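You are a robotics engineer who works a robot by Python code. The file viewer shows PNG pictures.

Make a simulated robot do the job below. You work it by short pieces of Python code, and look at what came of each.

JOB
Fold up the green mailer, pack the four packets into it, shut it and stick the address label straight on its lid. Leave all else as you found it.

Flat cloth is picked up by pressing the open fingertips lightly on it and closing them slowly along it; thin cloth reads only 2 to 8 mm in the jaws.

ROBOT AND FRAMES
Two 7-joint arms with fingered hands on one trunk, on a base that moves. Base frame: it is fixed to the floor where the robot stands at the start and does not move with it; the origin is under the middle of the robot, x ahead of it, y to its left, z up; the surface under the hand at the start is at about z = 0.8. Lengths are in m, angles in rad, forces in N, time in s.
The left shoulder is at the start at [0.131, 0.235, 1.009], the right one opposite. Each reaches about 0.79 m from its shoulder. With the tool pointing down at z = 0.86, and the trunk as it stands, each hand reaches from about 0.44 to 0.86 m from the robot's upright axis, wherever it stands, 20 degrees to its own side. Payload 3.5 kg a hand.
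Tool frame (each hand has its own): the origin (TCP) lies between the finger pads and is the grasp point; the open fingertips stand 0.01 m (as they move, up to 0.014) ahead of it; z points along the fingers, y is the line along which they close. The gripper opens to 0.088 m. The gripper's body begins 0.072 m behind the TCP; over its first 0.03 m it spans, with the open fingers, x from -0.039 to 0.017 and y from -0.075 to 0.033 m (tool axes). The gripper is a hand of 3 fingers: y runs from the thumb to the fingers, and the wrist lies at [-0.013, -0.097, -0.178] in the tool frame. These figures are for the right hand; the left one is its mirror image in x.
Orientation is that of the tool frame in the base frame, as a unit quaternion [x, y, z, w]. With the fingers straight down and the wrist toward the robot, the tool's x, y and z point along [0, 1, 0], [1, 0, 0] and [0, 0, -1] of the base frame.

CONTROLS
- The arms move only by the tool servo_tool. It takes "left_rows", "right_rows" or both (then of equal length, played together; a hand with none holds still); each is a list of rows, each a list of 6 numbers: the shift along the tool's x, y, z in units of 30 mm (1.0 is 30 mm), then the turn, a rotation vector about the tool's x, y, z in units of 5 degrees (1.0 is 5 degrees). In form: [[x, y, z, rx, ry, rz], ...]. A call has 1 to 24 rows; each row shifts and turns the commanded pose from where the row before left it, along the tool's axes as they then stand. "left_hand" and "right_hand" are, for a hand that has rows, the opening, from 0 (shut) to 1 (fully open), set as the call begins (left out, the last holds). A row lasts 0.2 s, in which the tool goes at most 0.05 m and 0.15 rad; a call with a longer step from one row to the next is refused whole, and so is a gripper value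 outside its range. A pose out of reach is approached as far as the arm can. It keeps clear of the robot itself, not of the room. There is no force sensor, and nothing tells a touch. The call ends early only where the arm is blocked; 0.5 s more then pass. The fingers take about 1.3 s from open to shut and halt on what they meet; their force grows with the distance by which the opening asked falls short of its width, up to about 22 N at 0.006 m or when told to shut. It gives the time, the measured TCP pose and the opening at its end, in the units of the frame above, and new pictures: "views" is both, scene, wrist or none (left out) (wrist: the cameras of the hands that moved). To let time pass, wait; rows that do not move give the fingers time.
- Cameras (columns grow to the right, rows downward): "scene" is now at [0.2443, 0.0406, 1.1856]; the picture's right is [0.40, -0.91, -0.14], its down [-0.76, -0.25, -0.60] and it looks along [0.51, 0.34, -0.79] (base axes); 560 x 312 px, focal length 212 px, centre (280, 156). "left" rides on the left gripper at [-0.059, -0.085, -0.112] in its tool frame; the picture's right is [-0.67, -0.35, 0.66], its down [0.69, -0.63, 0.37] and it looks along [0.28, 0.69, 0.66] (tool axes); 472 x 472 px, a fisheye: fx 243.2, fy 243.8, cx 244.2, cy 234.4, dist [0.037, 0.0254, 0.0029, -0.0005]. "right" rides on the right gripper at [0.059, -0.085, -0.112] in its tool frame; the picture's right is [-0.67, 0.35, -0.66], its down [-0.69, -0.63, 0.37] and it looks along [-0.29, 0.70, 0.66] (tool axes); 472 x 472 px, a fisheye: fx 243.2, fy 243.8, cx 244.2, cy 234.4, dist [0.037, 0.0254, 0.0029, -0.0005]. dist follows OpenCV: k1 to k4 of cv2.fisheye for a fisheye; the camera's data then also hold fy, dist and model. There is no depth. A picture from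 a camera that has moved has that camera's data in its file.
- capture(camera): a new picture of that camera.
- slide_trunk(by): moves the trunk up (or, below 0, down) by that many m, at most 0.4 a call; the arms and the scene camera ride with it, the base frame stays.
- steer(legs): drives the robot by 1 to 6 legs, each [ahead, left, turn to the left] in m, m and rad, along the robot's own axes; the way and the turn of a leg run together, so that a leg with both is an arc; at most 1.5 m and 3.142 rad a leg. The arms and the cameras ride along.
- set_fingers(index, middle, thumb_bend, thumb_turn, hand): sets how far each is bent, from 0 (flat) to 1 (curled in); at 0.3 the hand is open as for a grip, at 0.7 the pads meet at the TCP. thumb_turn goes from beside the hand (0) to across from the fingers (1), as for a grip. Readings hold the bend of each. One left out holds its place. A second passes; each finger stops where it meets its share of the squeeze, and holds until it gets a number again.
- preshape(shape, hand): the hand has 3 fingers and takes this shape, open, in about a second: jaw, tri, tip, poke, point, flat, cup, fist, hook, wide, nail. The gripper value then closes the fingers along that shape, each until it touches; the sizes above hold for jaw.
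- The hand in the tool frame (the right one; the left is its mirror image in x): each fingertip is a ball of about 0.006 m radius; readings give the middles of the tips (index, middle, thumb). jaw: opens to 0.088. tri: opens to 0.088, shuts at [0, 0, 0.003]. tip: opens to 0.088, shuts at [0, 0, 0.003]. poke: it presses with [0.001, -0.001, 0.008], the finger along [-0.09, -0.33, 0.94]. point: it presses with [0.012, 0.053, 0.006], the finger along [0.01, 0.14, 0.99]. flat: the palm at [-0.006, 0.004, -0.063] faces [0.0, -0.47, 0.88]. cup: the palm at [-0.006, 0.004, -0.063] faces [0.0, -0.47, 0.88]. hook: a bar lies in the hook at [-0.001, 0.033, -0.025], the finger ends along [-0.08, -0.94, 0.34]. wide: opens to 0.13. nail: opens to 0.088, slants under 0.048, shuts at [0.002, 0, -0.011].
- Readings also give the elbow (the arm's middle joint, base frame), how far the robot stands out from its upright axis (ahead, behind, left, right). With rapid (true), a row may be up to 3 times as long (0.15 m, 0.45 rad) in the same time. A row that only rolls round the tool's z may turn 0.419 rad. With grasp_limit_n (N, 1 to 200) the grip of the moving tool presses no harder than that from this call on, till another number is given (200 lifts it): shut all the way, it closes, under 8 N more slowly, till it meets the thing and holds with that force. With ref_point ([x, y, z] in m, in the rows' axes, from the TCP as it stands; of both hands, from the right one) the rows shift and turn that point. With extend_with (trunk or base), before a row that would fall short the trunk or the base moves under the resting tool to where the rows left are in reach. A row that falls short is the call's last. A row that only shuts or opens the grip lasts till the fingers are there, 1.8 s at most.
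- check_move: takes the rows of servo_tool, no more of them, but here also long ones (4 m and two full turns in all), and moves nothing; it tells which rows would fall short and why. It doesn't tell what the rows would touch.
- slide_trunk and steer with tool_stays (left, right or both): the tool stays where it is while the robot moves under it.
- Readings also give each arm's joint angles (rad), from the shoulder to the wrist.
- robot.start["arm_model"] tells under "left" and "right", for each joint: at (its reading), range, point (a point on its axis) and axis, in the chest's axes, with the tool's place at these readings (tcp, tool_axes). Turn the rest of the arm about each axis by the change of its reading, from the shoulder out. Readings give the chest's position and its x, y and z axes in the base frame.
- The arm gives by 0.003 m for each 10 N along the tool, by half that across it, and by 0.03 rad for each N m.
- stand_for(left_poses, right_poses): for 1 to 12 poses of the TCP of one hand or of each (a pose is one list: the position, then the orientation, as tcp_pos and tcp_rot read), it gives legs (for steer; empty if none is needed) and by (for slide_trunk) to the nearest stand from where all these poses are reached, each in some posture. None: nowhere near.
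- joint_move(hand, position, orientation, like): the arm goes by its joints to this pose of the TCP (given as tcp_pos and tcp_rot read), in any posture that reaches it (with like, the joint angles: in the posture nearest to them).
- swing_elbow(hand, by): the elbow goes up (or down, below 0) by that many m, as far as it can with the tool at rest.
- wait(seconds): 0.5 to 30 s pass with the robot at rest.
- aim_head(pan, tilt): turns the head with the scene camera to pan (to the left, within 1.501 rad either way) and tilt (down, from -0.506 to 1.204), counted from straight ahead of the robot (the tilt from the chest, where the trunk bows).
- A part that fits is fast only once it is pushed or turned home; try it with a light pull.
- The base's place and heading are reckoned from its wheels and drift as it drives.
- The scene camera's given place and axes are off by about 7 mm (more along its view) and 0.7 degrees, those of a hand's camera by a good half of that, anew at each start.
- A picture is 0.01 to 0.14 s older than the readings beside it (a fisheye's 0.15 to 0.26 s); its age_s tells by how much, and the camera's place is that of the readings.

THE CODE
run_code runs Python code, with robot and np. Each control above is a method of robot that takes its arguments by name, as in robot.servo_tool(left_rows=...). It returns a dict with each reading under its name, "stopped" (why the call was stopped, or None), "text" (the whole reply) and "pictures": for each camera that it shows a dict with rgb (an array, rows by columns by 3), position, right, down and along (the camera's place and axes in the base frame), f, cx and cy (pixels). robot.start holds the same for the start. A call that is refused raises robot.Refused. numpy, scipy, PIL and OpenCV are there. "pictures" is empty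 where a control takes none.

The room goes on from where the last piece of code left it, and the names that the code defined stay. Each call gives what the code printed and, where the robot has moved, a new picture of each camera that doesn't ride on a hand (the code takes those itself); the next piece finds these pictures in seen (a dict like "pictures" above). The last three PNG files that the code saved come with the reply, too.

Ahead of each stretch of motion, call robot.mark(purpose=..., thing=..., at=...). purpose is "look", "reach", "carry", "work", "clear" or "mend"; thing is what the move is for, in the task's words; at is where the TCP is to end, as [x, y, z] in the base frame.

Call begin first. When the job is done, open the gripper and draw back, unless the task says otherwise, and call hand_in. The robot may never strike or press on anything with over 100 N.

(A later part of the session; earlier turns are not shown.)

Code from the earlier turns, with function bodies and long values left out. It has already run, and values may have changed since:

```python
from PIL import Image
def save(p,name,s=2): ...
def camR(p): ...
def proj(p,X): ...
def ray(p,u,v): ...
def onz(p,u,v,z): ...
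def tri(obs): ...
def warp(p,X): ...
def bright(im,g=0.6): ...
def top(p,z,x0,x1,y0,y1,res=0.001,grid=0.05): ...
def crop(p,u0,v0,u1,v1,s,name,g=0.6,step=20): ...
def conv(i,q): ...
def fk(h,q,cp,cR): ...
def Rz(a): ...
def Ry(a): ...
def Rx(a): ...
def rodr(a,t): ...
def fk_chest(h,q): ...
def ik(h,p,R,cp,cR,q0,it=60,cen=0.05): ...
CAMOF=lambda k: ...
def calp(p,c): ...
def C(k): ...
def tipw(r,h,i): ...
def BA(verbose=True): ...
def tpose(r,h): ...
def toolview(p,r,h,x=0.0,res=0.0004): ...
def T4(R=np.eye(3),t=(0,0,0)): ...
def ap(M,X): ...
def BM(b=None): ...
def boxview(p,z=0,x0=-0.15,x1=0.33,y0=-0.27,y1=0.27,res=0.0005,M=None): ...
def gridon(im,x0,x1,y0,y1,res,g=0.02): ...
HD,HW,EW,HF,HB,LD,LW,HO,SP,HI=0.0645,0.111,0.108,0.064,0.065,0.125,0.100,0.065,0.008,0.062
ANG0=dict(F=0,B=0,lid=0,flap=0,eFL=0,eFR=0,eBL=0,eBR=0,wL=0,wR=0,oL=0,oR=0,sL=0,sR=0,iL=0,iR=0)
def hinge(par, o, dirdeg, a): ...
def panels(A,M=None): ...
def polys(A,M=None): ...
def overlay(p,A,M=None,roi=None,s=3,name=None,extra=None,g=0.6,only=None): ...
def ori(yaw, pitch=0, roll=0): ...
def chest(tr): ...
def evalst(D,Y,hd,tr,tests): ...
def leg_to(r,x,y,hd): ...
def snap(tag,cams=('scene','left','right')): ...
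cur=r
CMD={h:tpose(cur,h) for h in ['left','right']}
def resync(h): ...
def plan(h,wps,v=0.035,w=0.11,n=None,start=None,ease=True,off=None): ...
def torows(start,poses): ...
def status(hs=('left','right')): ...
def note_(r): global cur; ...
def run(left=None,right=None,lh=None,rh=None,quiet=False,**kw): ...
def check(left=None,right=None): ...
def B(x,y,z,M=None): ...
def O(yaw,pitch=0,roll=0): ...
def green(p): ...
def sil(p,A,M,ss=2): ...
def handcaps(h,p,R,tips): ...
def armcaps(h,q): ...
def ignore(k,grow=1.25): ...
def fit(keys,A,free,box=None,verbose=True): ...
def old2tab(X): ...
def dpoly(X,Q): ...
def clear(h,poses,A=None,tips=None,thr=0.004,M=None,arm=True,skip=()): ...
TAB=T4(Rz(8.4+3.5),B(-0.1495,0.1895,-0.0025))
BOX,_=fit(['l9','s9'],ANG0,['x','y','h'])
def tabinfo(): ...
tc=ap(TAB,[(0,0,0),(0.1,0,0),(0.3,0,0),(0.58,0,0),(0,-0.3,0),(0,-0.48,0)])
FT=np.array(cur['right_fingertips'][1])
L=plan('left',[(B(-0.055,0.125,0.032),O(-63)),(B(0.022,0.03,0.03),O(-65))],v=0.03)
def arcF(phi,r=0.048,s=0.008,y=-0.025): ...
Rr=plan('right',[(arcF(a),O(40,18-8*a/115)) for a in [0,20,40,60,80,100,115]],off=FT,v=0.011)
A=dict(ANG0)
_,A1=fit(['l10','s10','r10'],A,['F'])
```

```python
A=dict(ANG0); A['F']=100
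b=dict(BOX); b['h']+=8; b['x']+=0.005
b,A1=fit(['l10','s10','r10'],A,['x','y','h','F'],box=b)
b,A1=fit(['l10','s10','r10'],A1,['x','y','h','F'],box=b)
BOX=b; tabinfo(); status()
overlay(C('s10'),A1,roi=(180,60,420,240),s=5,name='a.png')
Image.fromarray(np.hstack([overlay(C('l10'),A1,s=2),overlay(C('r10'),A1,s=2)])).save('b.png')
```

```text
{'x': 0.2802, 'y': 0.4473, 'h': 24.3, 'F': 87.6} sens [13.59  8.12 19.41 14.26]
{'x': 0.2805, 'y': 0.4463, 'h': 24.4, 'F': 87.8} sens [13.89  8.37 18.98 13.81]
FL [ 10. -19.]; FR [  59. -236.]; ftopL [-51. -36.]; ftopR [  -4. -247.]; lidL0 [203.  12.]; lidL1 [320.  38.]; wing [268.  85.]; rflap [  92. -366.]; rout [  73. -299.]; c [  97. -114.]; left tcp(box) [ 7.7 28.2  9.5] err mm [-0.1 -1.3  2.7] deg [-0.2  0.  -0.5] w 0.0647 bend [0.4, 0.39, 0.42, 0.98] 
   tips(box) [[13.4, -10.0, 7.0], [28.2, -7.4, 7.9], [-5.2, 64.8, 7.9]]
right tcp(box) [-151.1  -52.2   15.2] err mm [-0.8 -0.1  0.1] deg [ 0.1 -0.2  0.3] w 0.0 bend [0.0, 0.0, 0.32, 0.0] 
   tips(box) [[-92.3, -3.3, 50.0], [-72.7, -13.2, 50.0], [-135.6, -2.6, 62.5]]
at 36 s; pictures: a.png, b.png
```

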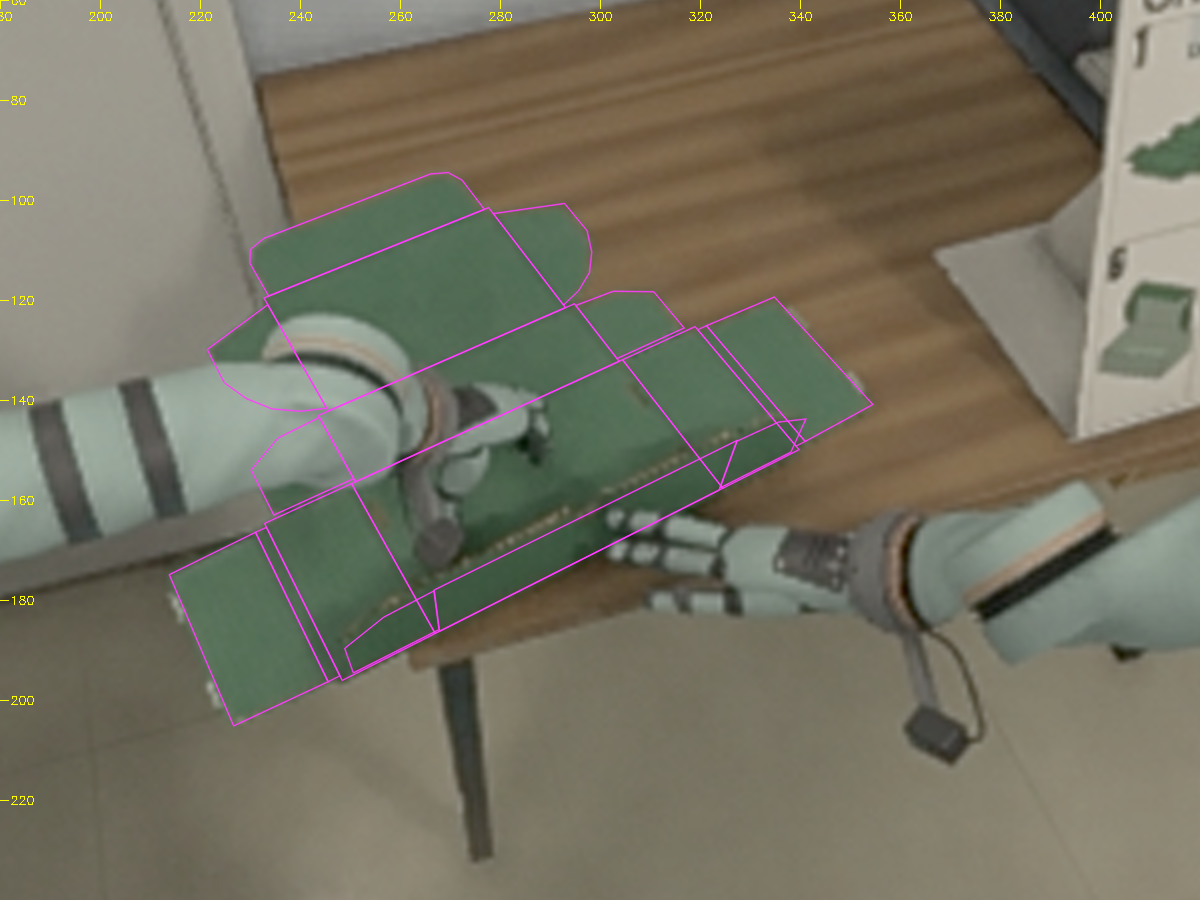

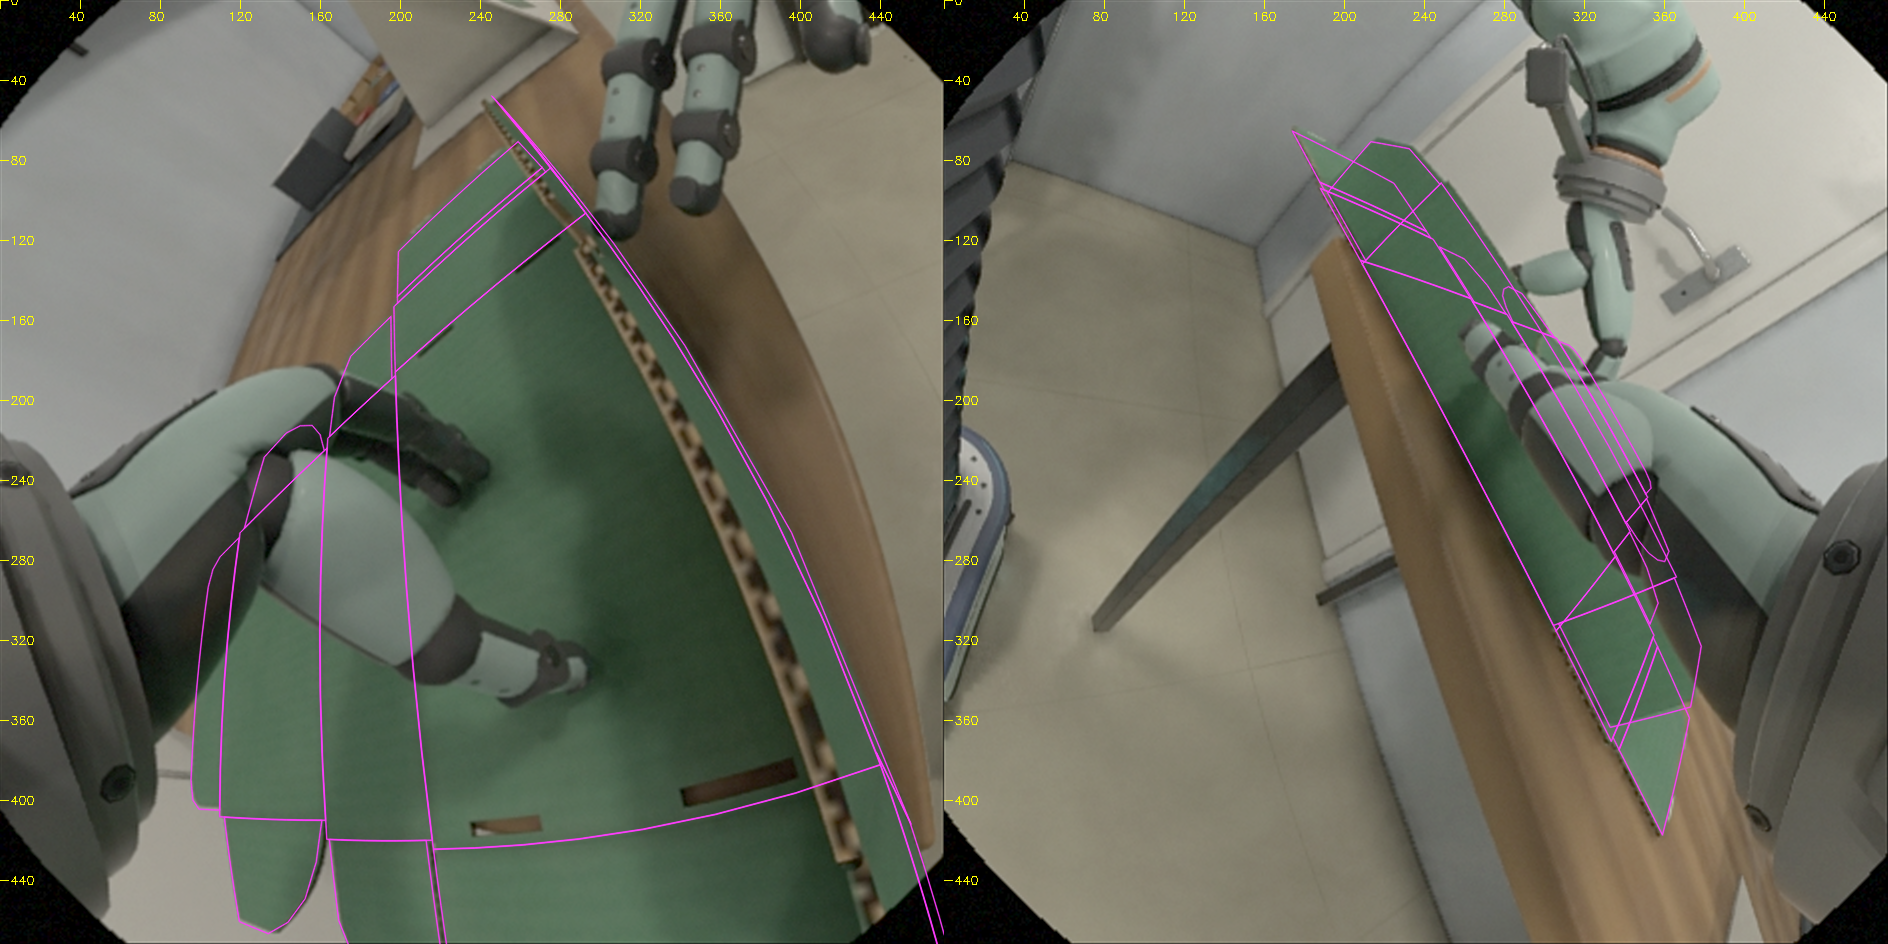

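```python
robot.mark(purpose='work',thing='green mailer front wall',at=(arcF(118,y=0.005)-O(35,10)@FT).tolist())
p,R=CMD['left']
L=[(p+[0,0,-0.0025],R),(p+[0,0,-0.005],R)]
Rr=[CMD['right']]*2+plan('right',[(arcF(a,r=0.05,y=y),O(33,10)) for a,y in [(100,-0.003),(118,0.005)]],off=FT,v=0.008)
run(L,Rr)
snap('11')
A=dict(ANG0); A['F']=115
b,A1=fit(['l11','s11','r11'],A,['x','y','h','F'])
Image.fromarray(np.hstack([overlay(C('l11'),A1,M=BM(b),s=2),overlay(C('r11'),A1,M=BM(b),s=2)])).save('b.png')
```

```text
left tcp(box) [ 7.6 28.1 10.4] err mm [-0.2 -1.3  8.6] deg [-0.4 -0.4 -0.1] w 0.0668 bend [0.4, 0.4, 0.39, 0.99] 
   tips(box) [[13.6, -10.1, 8.0], [27.4, -6.3, 7.8], [-3.3, 66.5, 7.2]]
right tcp(box) [-123.9  -32.8   17.6] err mm [ 0.  -0.6  1.5] deg [ 0.4 -0.5 -0.3] w 0.0 bend [0.0, 0.0, 0.32, 0.0] 
   tips(box) [[-66.1, 16.9, 52.9], [-48.0, 5.3, 54.5], [-109.5, 16.8, 65.2]]
{'x': 0.2775, 'y': 0.446, 'h': 23.9, 'F': 115.7} sens [ 8.52  4.76 13.72  1.52]
at 38 s; pictures: scene, b.png
```

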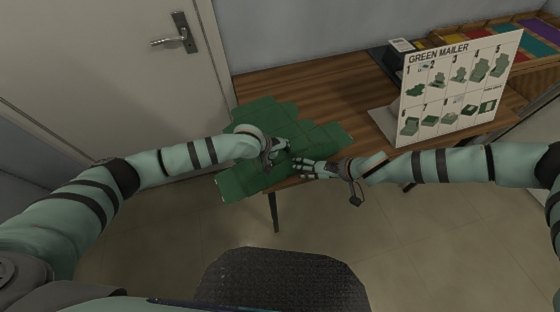

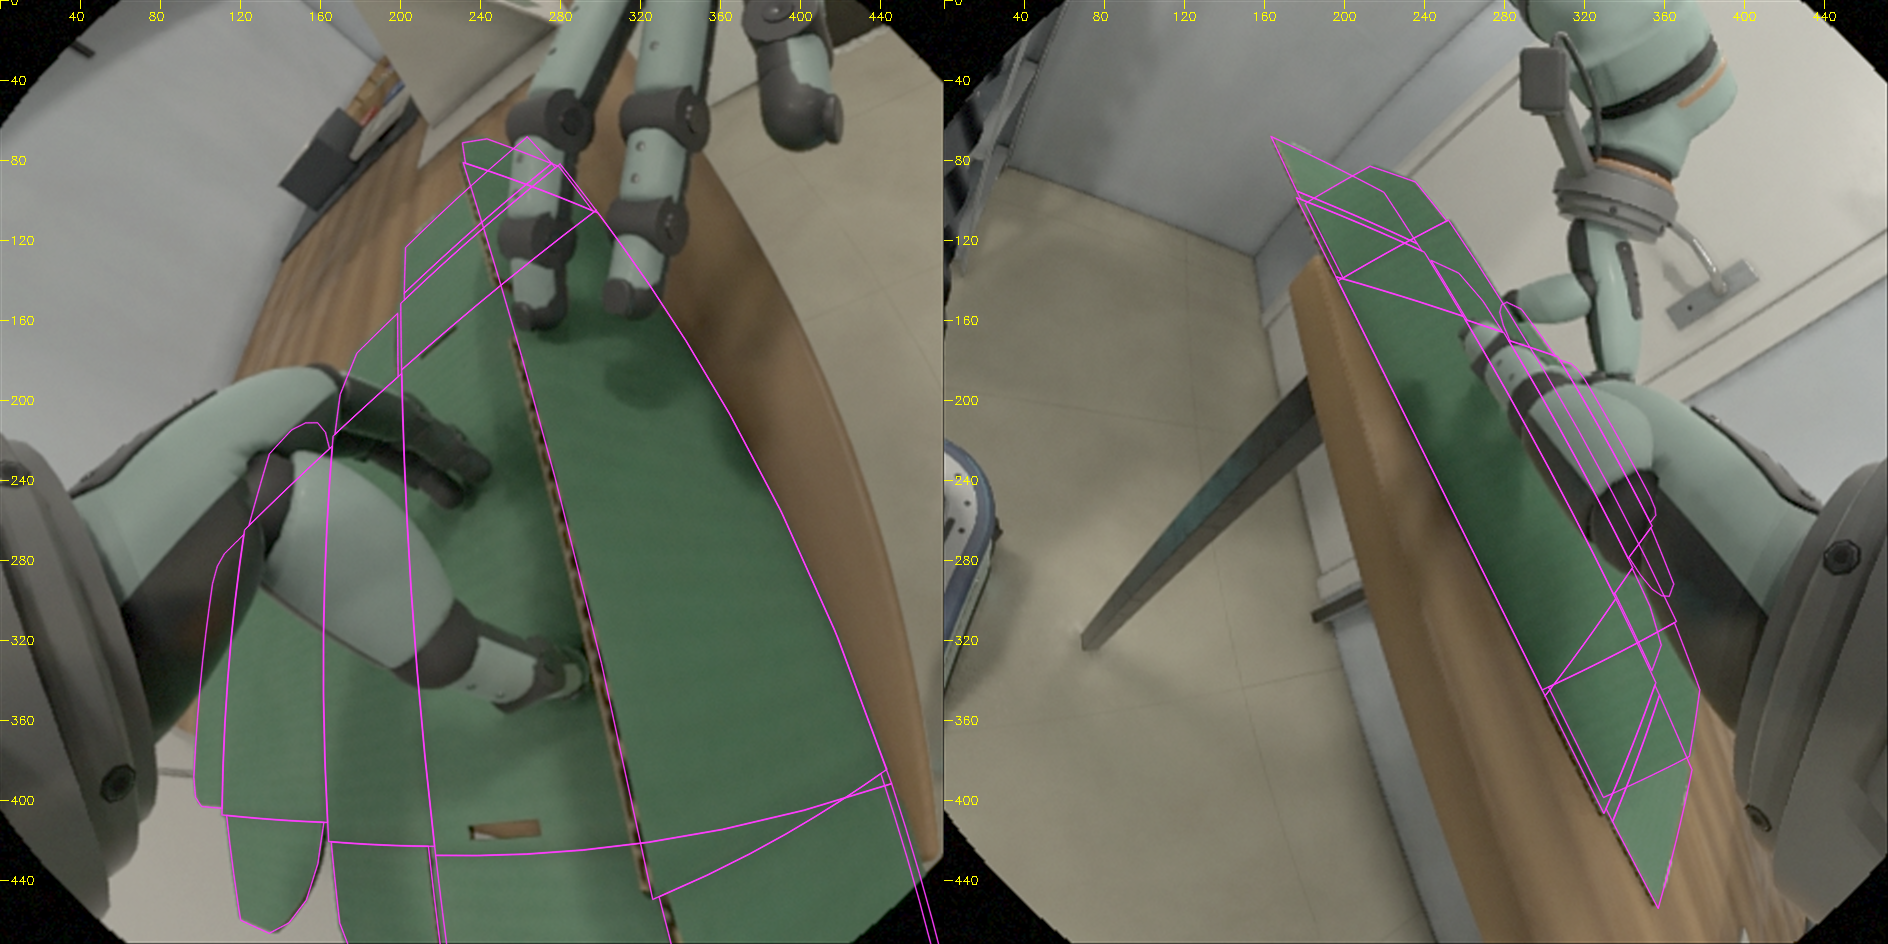

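```python
BOX=b
robot.mark(purpose='clear',thing='green mailer front wall',at=(B(-0.112,-0.0,0.048)-O(33,10)@FT).tolist())
run(right=plan('right',[(B(-0.112,-0.0,0.048),O(33,10))],off=FT,v=0.02))
snap('12')
A=dict(ANG0); A['F']=90
b,A1=fit(['l12','s12','r12'],A,['F'])
Image.fromarray(np.hstack([overlay(C('l12'),A1,M=BM(b),s=2),overlay(C('r12'),A1,M=BM(b),s=2)])).save('b.png')
```

```text
right tcp(box) [-187.   -37.5   17. ] err mm [ 0.8 -0.3 -0.2] deg [ 0.1 -0.1 -0. ] w 0.0 bend [0.0, 0.0, 0.32, 0.0] 
   tips(box) [[-129.2, 12.7, 51.7], [-110.7, 1.7, 48.3], [-172.5, 12.4, 64.3]]
{'F': 68.5} sens [7.41]
at 40 s; pictures: scene, b.png
```

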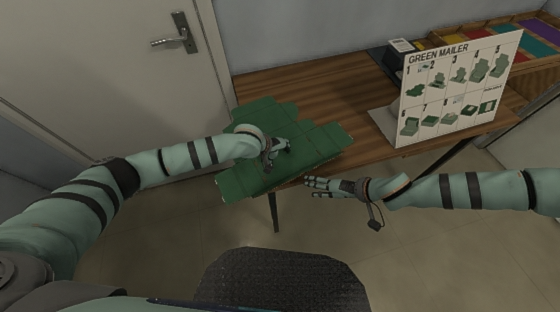

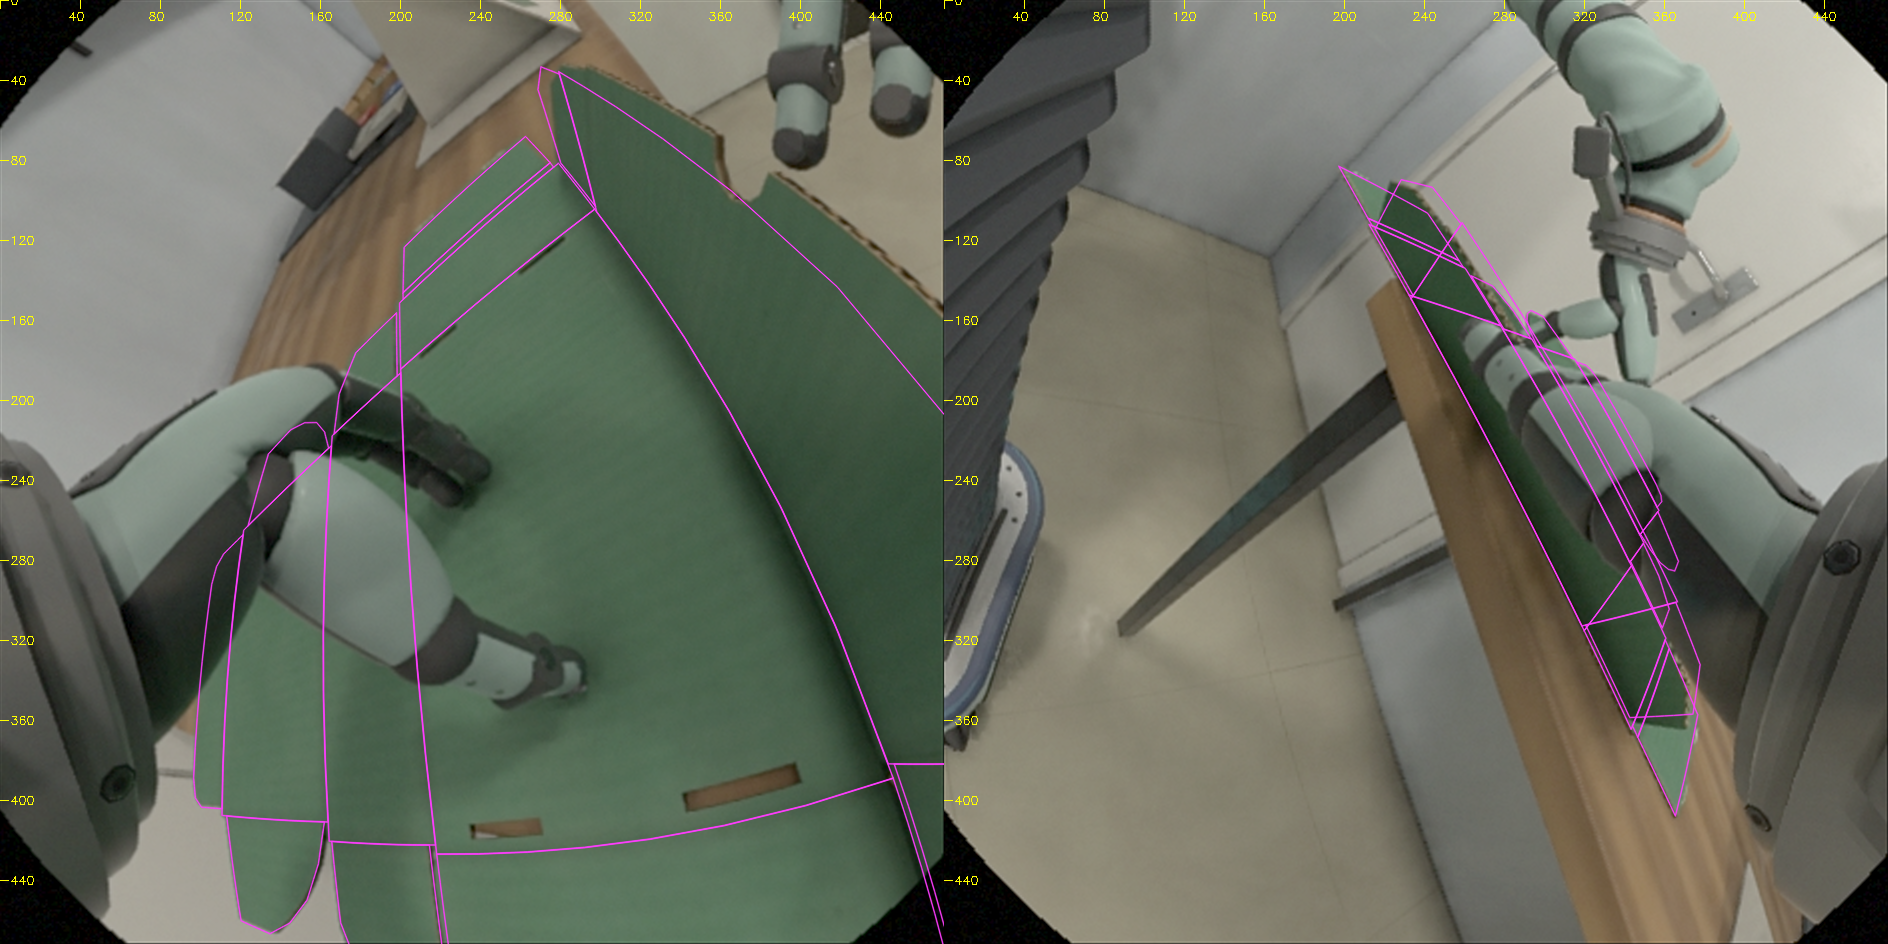

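```python
A=dict(ANG0); A['F']=58
for ks in [['l12'],['r12'],['s12']]: b,A1=fit(ks,A,['F'])
snap('12b',['left'])
b,A1=fit(['l12b'],A,['F'])
overlay(C('l12b'),A1,roi=(250,0,472,240),s=4,name='a.png');
```

```text
{'F': 59.0} sens [5.16]
{'F': 55.3} sens [1.72]
{'F': 62.1} sens [0.96]
{'F': 59.0} sens [5.26]
at 40 s; pictures: a.png
```

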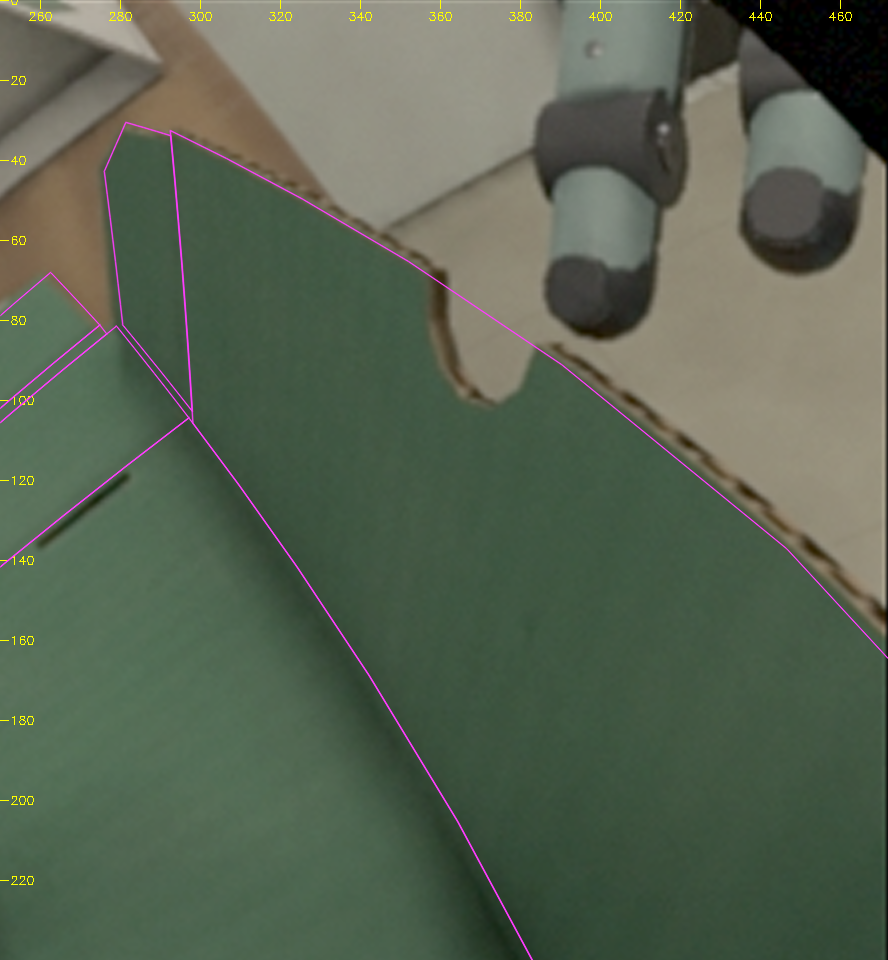

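```python
robot.mark(purpose='work',thing='green mailer front wall',at=(arcF(149,y=0.005)-O(33,10)@FT).tolist())
print((ap(np.linalg.inv(BM()),CMD['left'][0])*1000).round(1))
L=plan('left',[(B(0.015,0.028,0.016),O(-76)),(B(0.038,0.022,0.016),O(-80)),(B(0.042,0.02,0.002),O(-80))],v=0.012)
run(L,plan('right',[(arcF(60,r=0.05,y=0.005,s=0.01),O(33,10))],off=FT,n=len(L)))
Rr=plan('right',[(arcF(a,r=0.05,y=0.005),O(33,10)) for a in [80,100,120,135,149]],off=FT,v=0.013)
A=dict(ANG0); A['F']=150; clear('left',[tpose(cur,'left')],A,arm=False,skip=['table','base'],thr=0.012)
run(right=Rr); snap('13')
b,A1=fit(['l13','s13','r13'],A,['x','y','h','F'])
run(right=plan('right',[(arcF(a,r=0.05,y=0.005,s=0.01),O(33,10)) for a in [120,95,68]],off=FT,v=0.018)); snap('14')
A['F']=80; b,A2=fit(['l14','s14','r14'],A,['x','y','h','F'])
Image.fromarray(np.hstack([overlay(C('l13'),A1,M=BM(b),s=2),overlay(C('l14'),A2,M=BM(b),s=2)])).save('b.png')
```

```text
[10.4 28.5  1.8]
left tcp(box) [41.4 18.6  8.9] err mm [-0.6 -1.4  6.9] deg [-0.3  0.  -0.3] w 0.0668 bend [0.4, 0.42, 0.38, 0.99] 
   tips(box) [[42.9, -20.0, 6.4], [56.1, -15.9, 5.7], [35.1, 57.3, 5.8]]
right tcp(box) [-175.   -31.1    4.5] err mm [-1.   1.1 -2. ] deg [ 0.1 -0.1 -0. ] w 0.0 bend [0.0, 0.0, 0.32, 0.0] 
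   tips(box) [[-117.2, 19.0, 39.2], [-98.7, 8.1, 35.8], [-160.5, 18.8, 51.8]]
left n 1 joint margin 9.00 ikerr 0.0000 {'B/tip1': (np.float64(3.9), 0)}
right tcp(box) [-104.   -32.7    2.4] err mm [-2.5 -0.5  1.6] deg [ 0.5 -0.9  0.5] w 0.0 bend [0.0, 0.0, 0.32, 0.0] 
   tips(box) [[-47.2, 17.8, 38.2], [-29.5, 8.1, 35.3], [-90.7, 17.1, 50.2]]
{'x': 0.2793, 'y': 0.4478, 'h': 24.2, 'F': 134.5} sens [ 6.48  3.56 10.42  1.54]
right tcp(box) [-169.2  -32.3   11.6] err mm [-0.9 -0.2  0.8] deg [ 0.3 -0.4 -0.2] w 0.0 bend [0.0, 0.0, 0.32, 0.0] 
   tips(box) [[-111.5, 17.5, 46.8], [-88.1, 3.1, 49.6], [-154.9, 17.3, 59.1]]
{'x': 0.2817, 'y': 0.4478, 'h': 24.5, 'F': 72.3} sens [5.83 3.09 9.65 4.36]
at 46 s; pictures: scene, b.png
```

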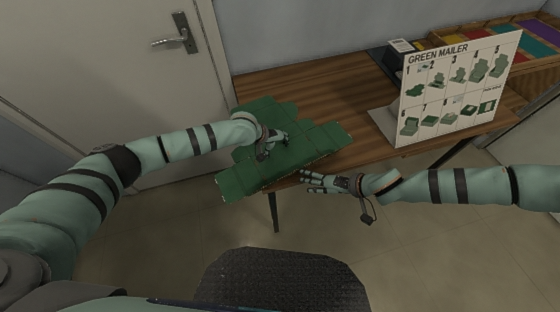

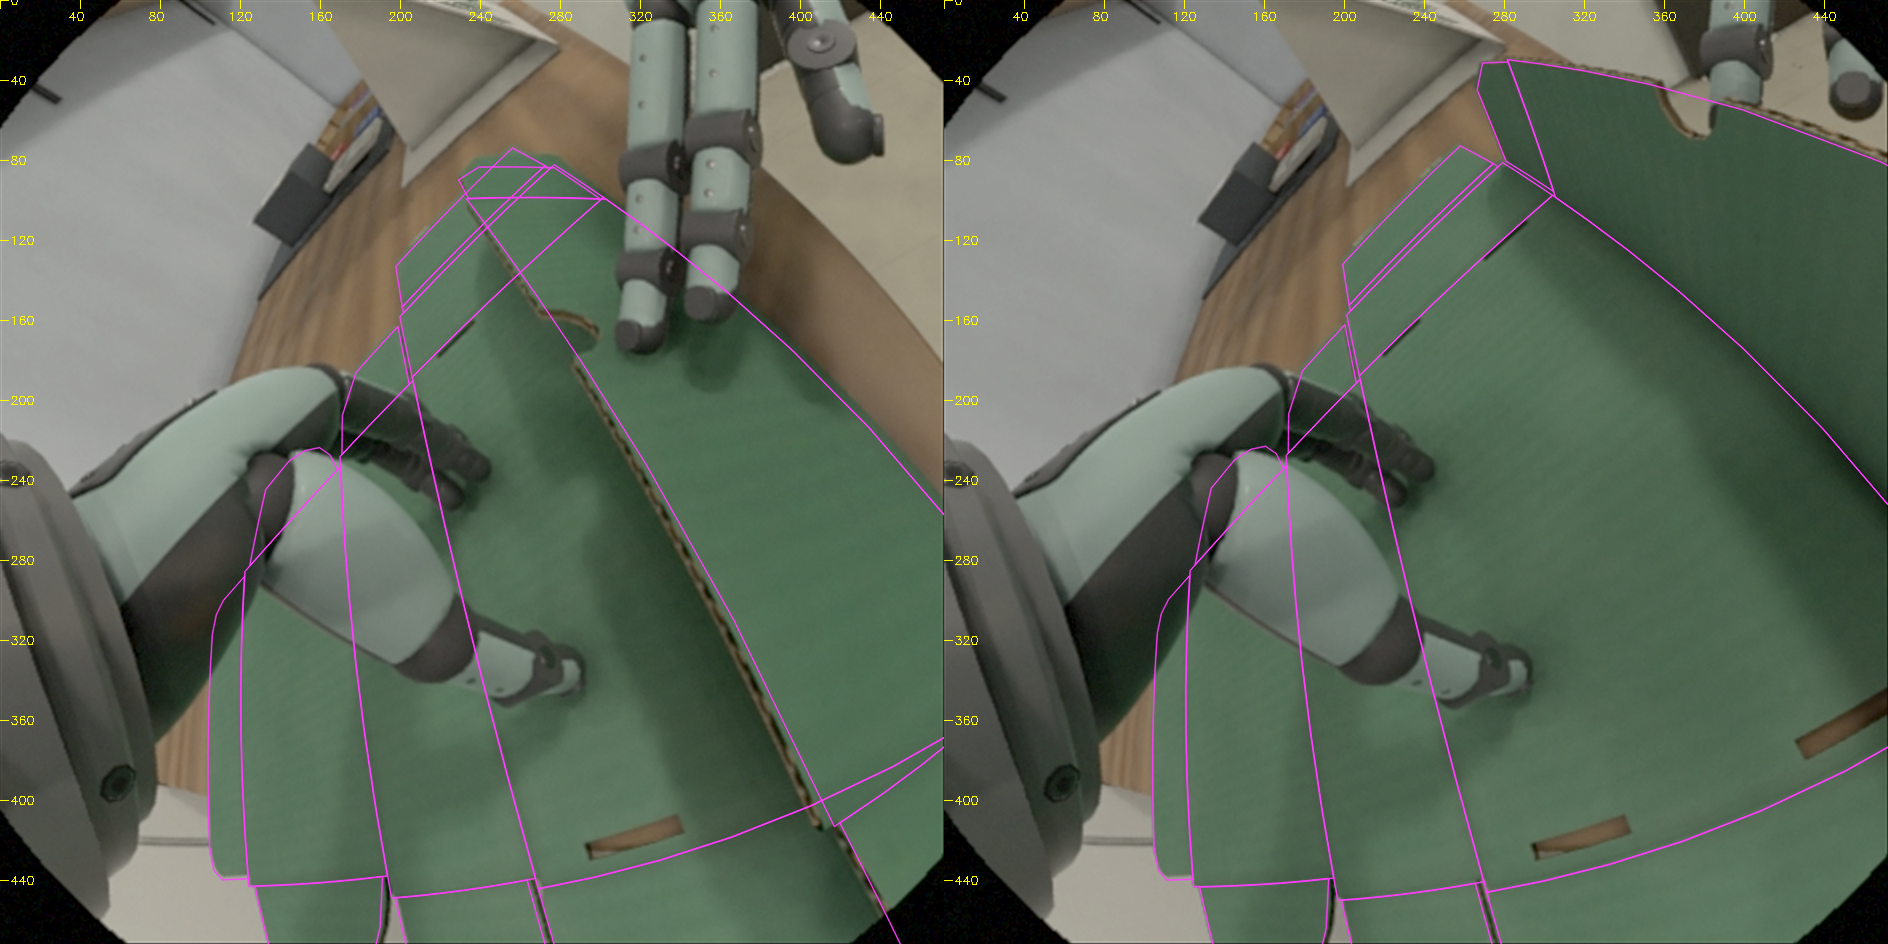

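```python
BOX.update(x=0.2805,y=0.4475,h=24.3)
print(cur['right_fingertips'])
robot.mark(purpose='work',thing='green mailer front wall',at=(arcF(176,y=0.025)-O(33,4)@FT).tolist())
Rr=plan('right',[(arcF(a,r=0.05,y=y,s=0.0075),O(33,pt)) for a,y,pt in [(75,0.02,10),(100,0.025,10),(125,0.025,8),(150,0.025,6),(165,0.025,4),(178,0.025,4)]],off=FT,v=0.015)
clear('right',Rr,None,thr=0.006)
run(right=Rr); snap('15')
Image.fromarray(np.hstack([overlay(C('l15'),dict(ANG0,F=175),s=2),overlay(C('r15'),dict(ANG0,F=175),s=2)])).save('b.png')
```

```text
[[0.0106, 0.0807, -0.0208], [-0.0142, 0.0928, -0.0214], [0.034, 0.047, -0.0396]]
right n 9 joint margin 0.60 ikerr 0.0000 {}
right tcp(box) [-93.5 -12.9 -10. ] err mm [-0.6  0.8  3.7] deg [ 1.1 -2.2  1.1] w 0.0 bend [0.0, 0.0, 0.32, 0.0] 
   tips(box) [[-35.0, 39.7, 19.6], [-13.9, 38.0, 33.2], [-77.6, 39.2, 34.4]]
at 48 s; pictures: scene, b.png
```

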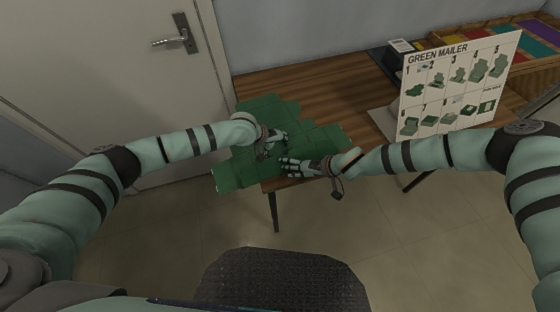

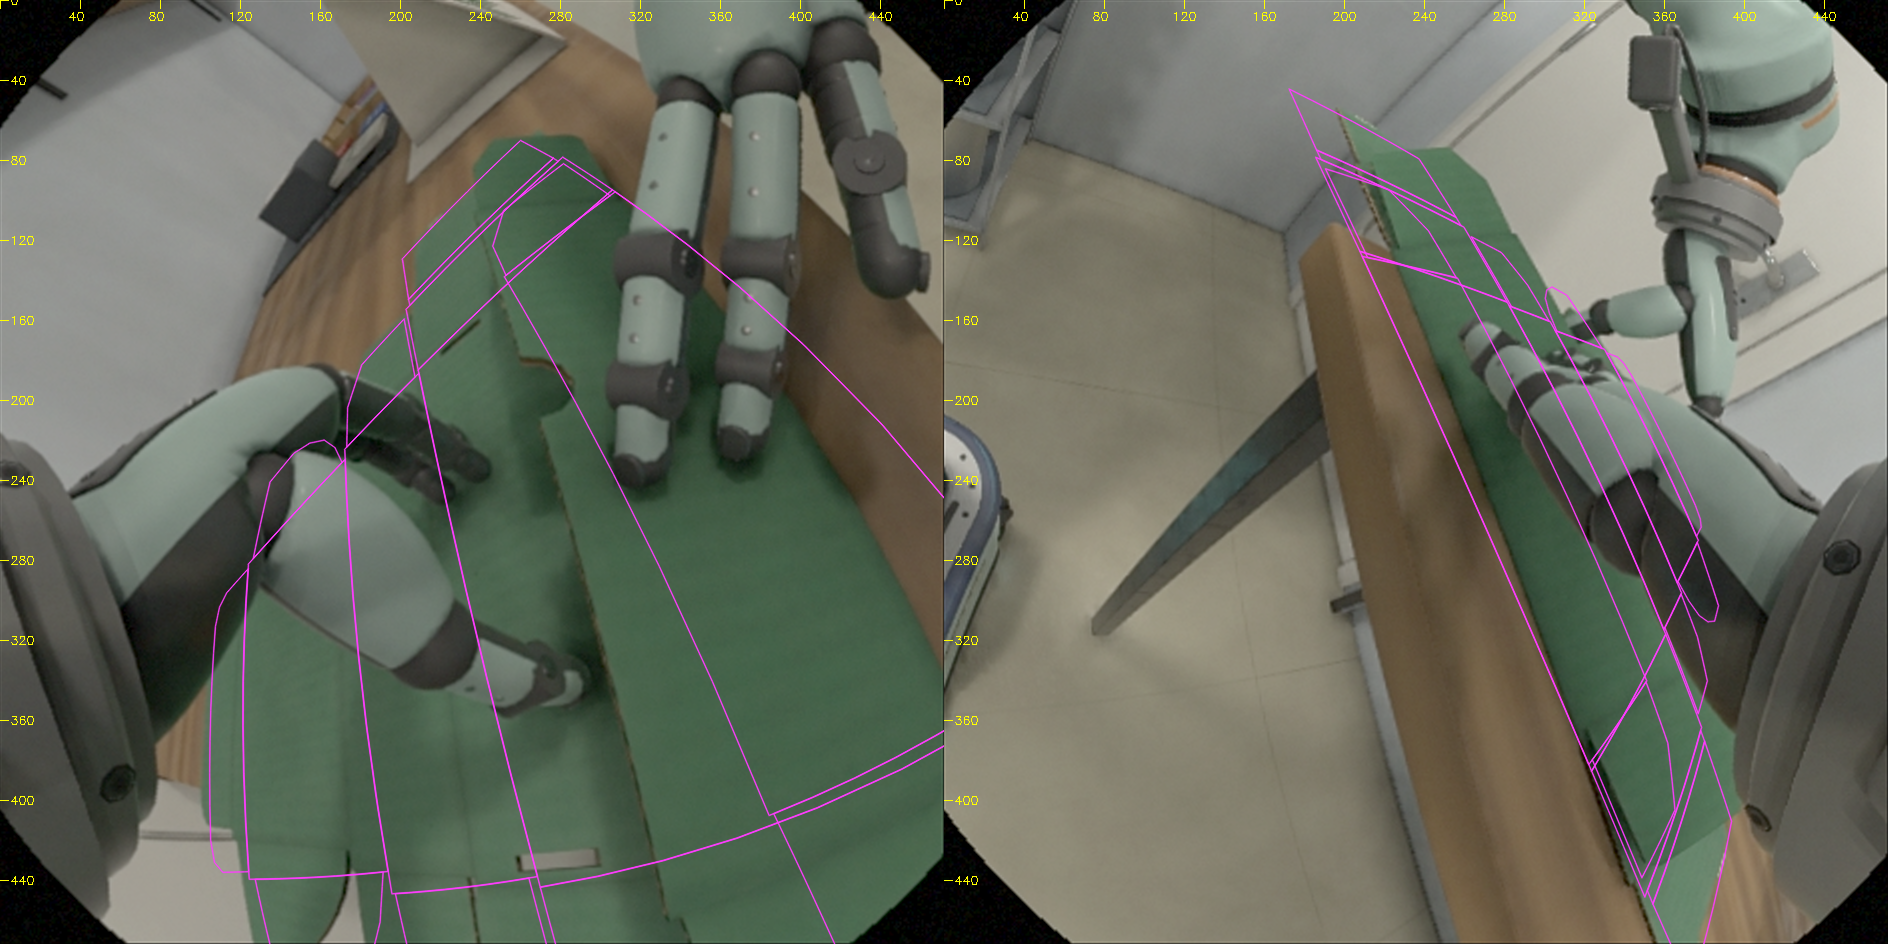

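```python
print(cur['right_fingertips'])
b=dict(BOX); b['x']+=0.018; b['y']+=0.01; b['h']-=3
b,A1=fit(['l15','s15','r15'],dict(ANG0,F=148),['x','y','h','F'],box=b)
b,A1=fit(['l15','s15','r15'],A1,['x','y','h','F'],box=b)
BOX=b; status(); tabinfo()
Image.fromarray(np.hstack([overlay(C('l15'),A1,s=2),overlay(C('r15'),A1,s=2)])).save('b.png')
```

```text
[[0.0106, 0.0807, -0.0208], [-0.0027, 0.0986, -0.0324], [0.034, 0.047, -0.0396]]
{'x': 0.2888, 'y': 0.4572, 'h': 18.1, 'F': 135.7} sens [ 7.36  3.21 10.73  1.37]
{'x': 0.2887, 'y': 0.4573, 'h': 18.1, 'F': 135.2} sens [ 7.3   3.02 10.75  1.34]
left tcp(box) [26.8 16.4  9.5] err mm [ 1.2 -0.5  7.5] deg [-0.7 -0.6  0.1] w 0.0678 bend [0.4, 0.35, 0.4, 0.99] 
   tips(box) [[32.5, -21.8, 7.3], [50.5, -22.7, 7.0], [16.3, 57.1, 6.5]]
right tcp(box) [-102.4  -29.7  -10. ] err mm [-0.7  0.7  3.7] deg [ 1.3 -2.1  1.1] w 0.0 bend [0.0, 0.0, 0.32, 0.0] 
   tips(box) [[-50.0, 28.9, 19.6], [-28.9, 29.5, 33.2], [-92.3, 23.8, 34.4]]
FL [32. -1.]; FR [  56. -222.]; ftopL [-31. -11.]; ftopR [  -8. -226.]; lidL0 [226.   9.]; lidL1 [346.  22.]; wing [300.  74.]; rflap [  74. -354.]; rout [  63. -286.]; c [ 108. -104.];
at 48 s; pictures: b.png
```

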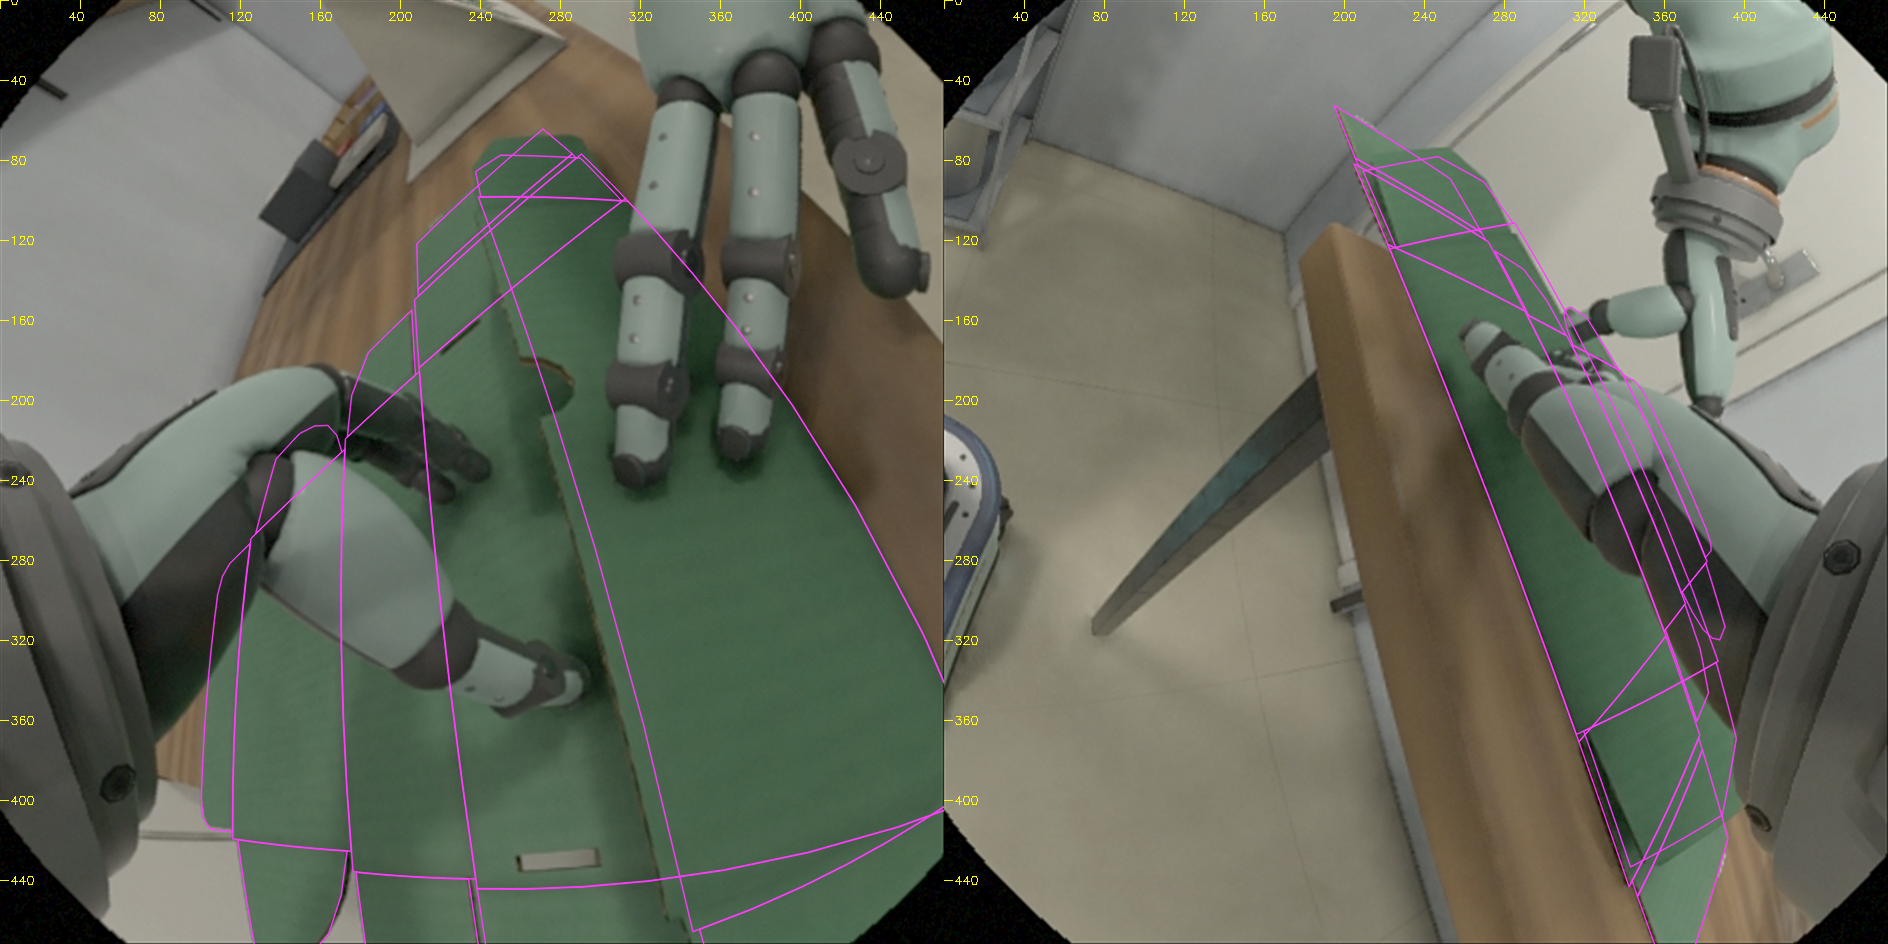

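```python
def HB_(h): # commanded pose in box terms
    p,R=CMD[h]; return ap(np.linalg.inv(BM()),p)
FT=np.array([-0.0101,0.0879,-0.0158]); FTL=FT*[-1,1,1]
print(HB_('left'),HB_('right'))
robot.mark(purpose='clear',thing='green mailer front wall',at=B(-0.10,-0.05,0.115).tolist())
Rr=plan('right',[(arcF(135,r=0.045,y=0.02,s=0.012),O(39,6)),(arcF(100,r=0.045,y=0.02,s=0.014),O(40,8)),(arcF(62,r=0.055,y=0.02,s=0.016),O(42,8)),(B(-0.115,0.02,0.10),O(50,4)),(B(-0.10,-0.05,0.115)+O(65)@FT,O(65))],off=FT,v=0.028)
print(len(Rr))
L=[CMD['left']]*4+plan('left',[(B(0.03,0.02,0.05),O(-76)),(B(0.06,0.14,0.085),O(-88,10)),(B(0.10,0.27,0.04),O(-98,22))],v=0.04)
clear('left',L,dict(ANG0,F=76)); clear('right',Rr,None)
run(L,Rr)
note_(robot.preshape(shape='jaw',hand='right')); note_(robot.preshape(shape='flat',hand='left'))
snap('16')
b,A1=fit(['l16','s16','r16'],dict(ANG0,F=76),['x','y','h','F','eFL','eFR'])
overlay(C('s16'),A1,M=BM(b),roi=(180,60,420,240),s=4,name='a.png')
Image.fromarray(np.hstack([overlay(C('l16'),A1,M=BM(b),s=2),overlay(C('r16'),A1,M=BM(b),s=2)])).save('b.png')
```

```text
[0.02553616 0.01690335 0.002     ] [-0.10175076 -0.03047333 -0.0136527 ]
11
left n 14 joint margin 0.44 ikerr 0.0000 {'table/tip0': (np.float64(-4.4), 0), 'table/tip1': (np.float64(-4.9), 0), 'table/tip2': (np.float64(-4.7), 0), 'base/tip0': (np.float64(-5.5), 0), 'base/tip1': (np.float64(-5.0), 0), 'base/tip2': (np.float64(-6.4), 0)}
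right n 11 joint margin 0.14 ikerr 0.0000 {}
left tcp(box) [100.5 269.5  41.8] err mm [ 0.5 -0.5  1.8] deg [-0.1  0.2 -0. ] w 0.064 bend [0.4, 0.4, 0.42, 0.99] 
   tips(box) [[90.4, 234.1, 53.7], [103.3, 231.0, 52.9], [105.4, 305.3, 24.6]]
right tcp(box) [-99.9 -51.4 115.6] err mm [ 0.1 -1.4  0.6] deg [-0.   0.3 -0.2] w 0.0 bend [0.0, 0.0, 0.32, 0.0] 
   tips(box) [[-75.1, 26.2, 136.3], [-53.1, 25.1, 131.1], [-110.5, 5.6, 155.2]]
{'x': 0.2894, 'y': 0.455, 'h': 17.9, 'F': 77.0, 'eFL': 1.3, 'eFR': -1.4} sens [ 4.97  3.13 11.18  1.04  1.42  1.14]
at 54 s; pictures: scene, a.png, b.png
```

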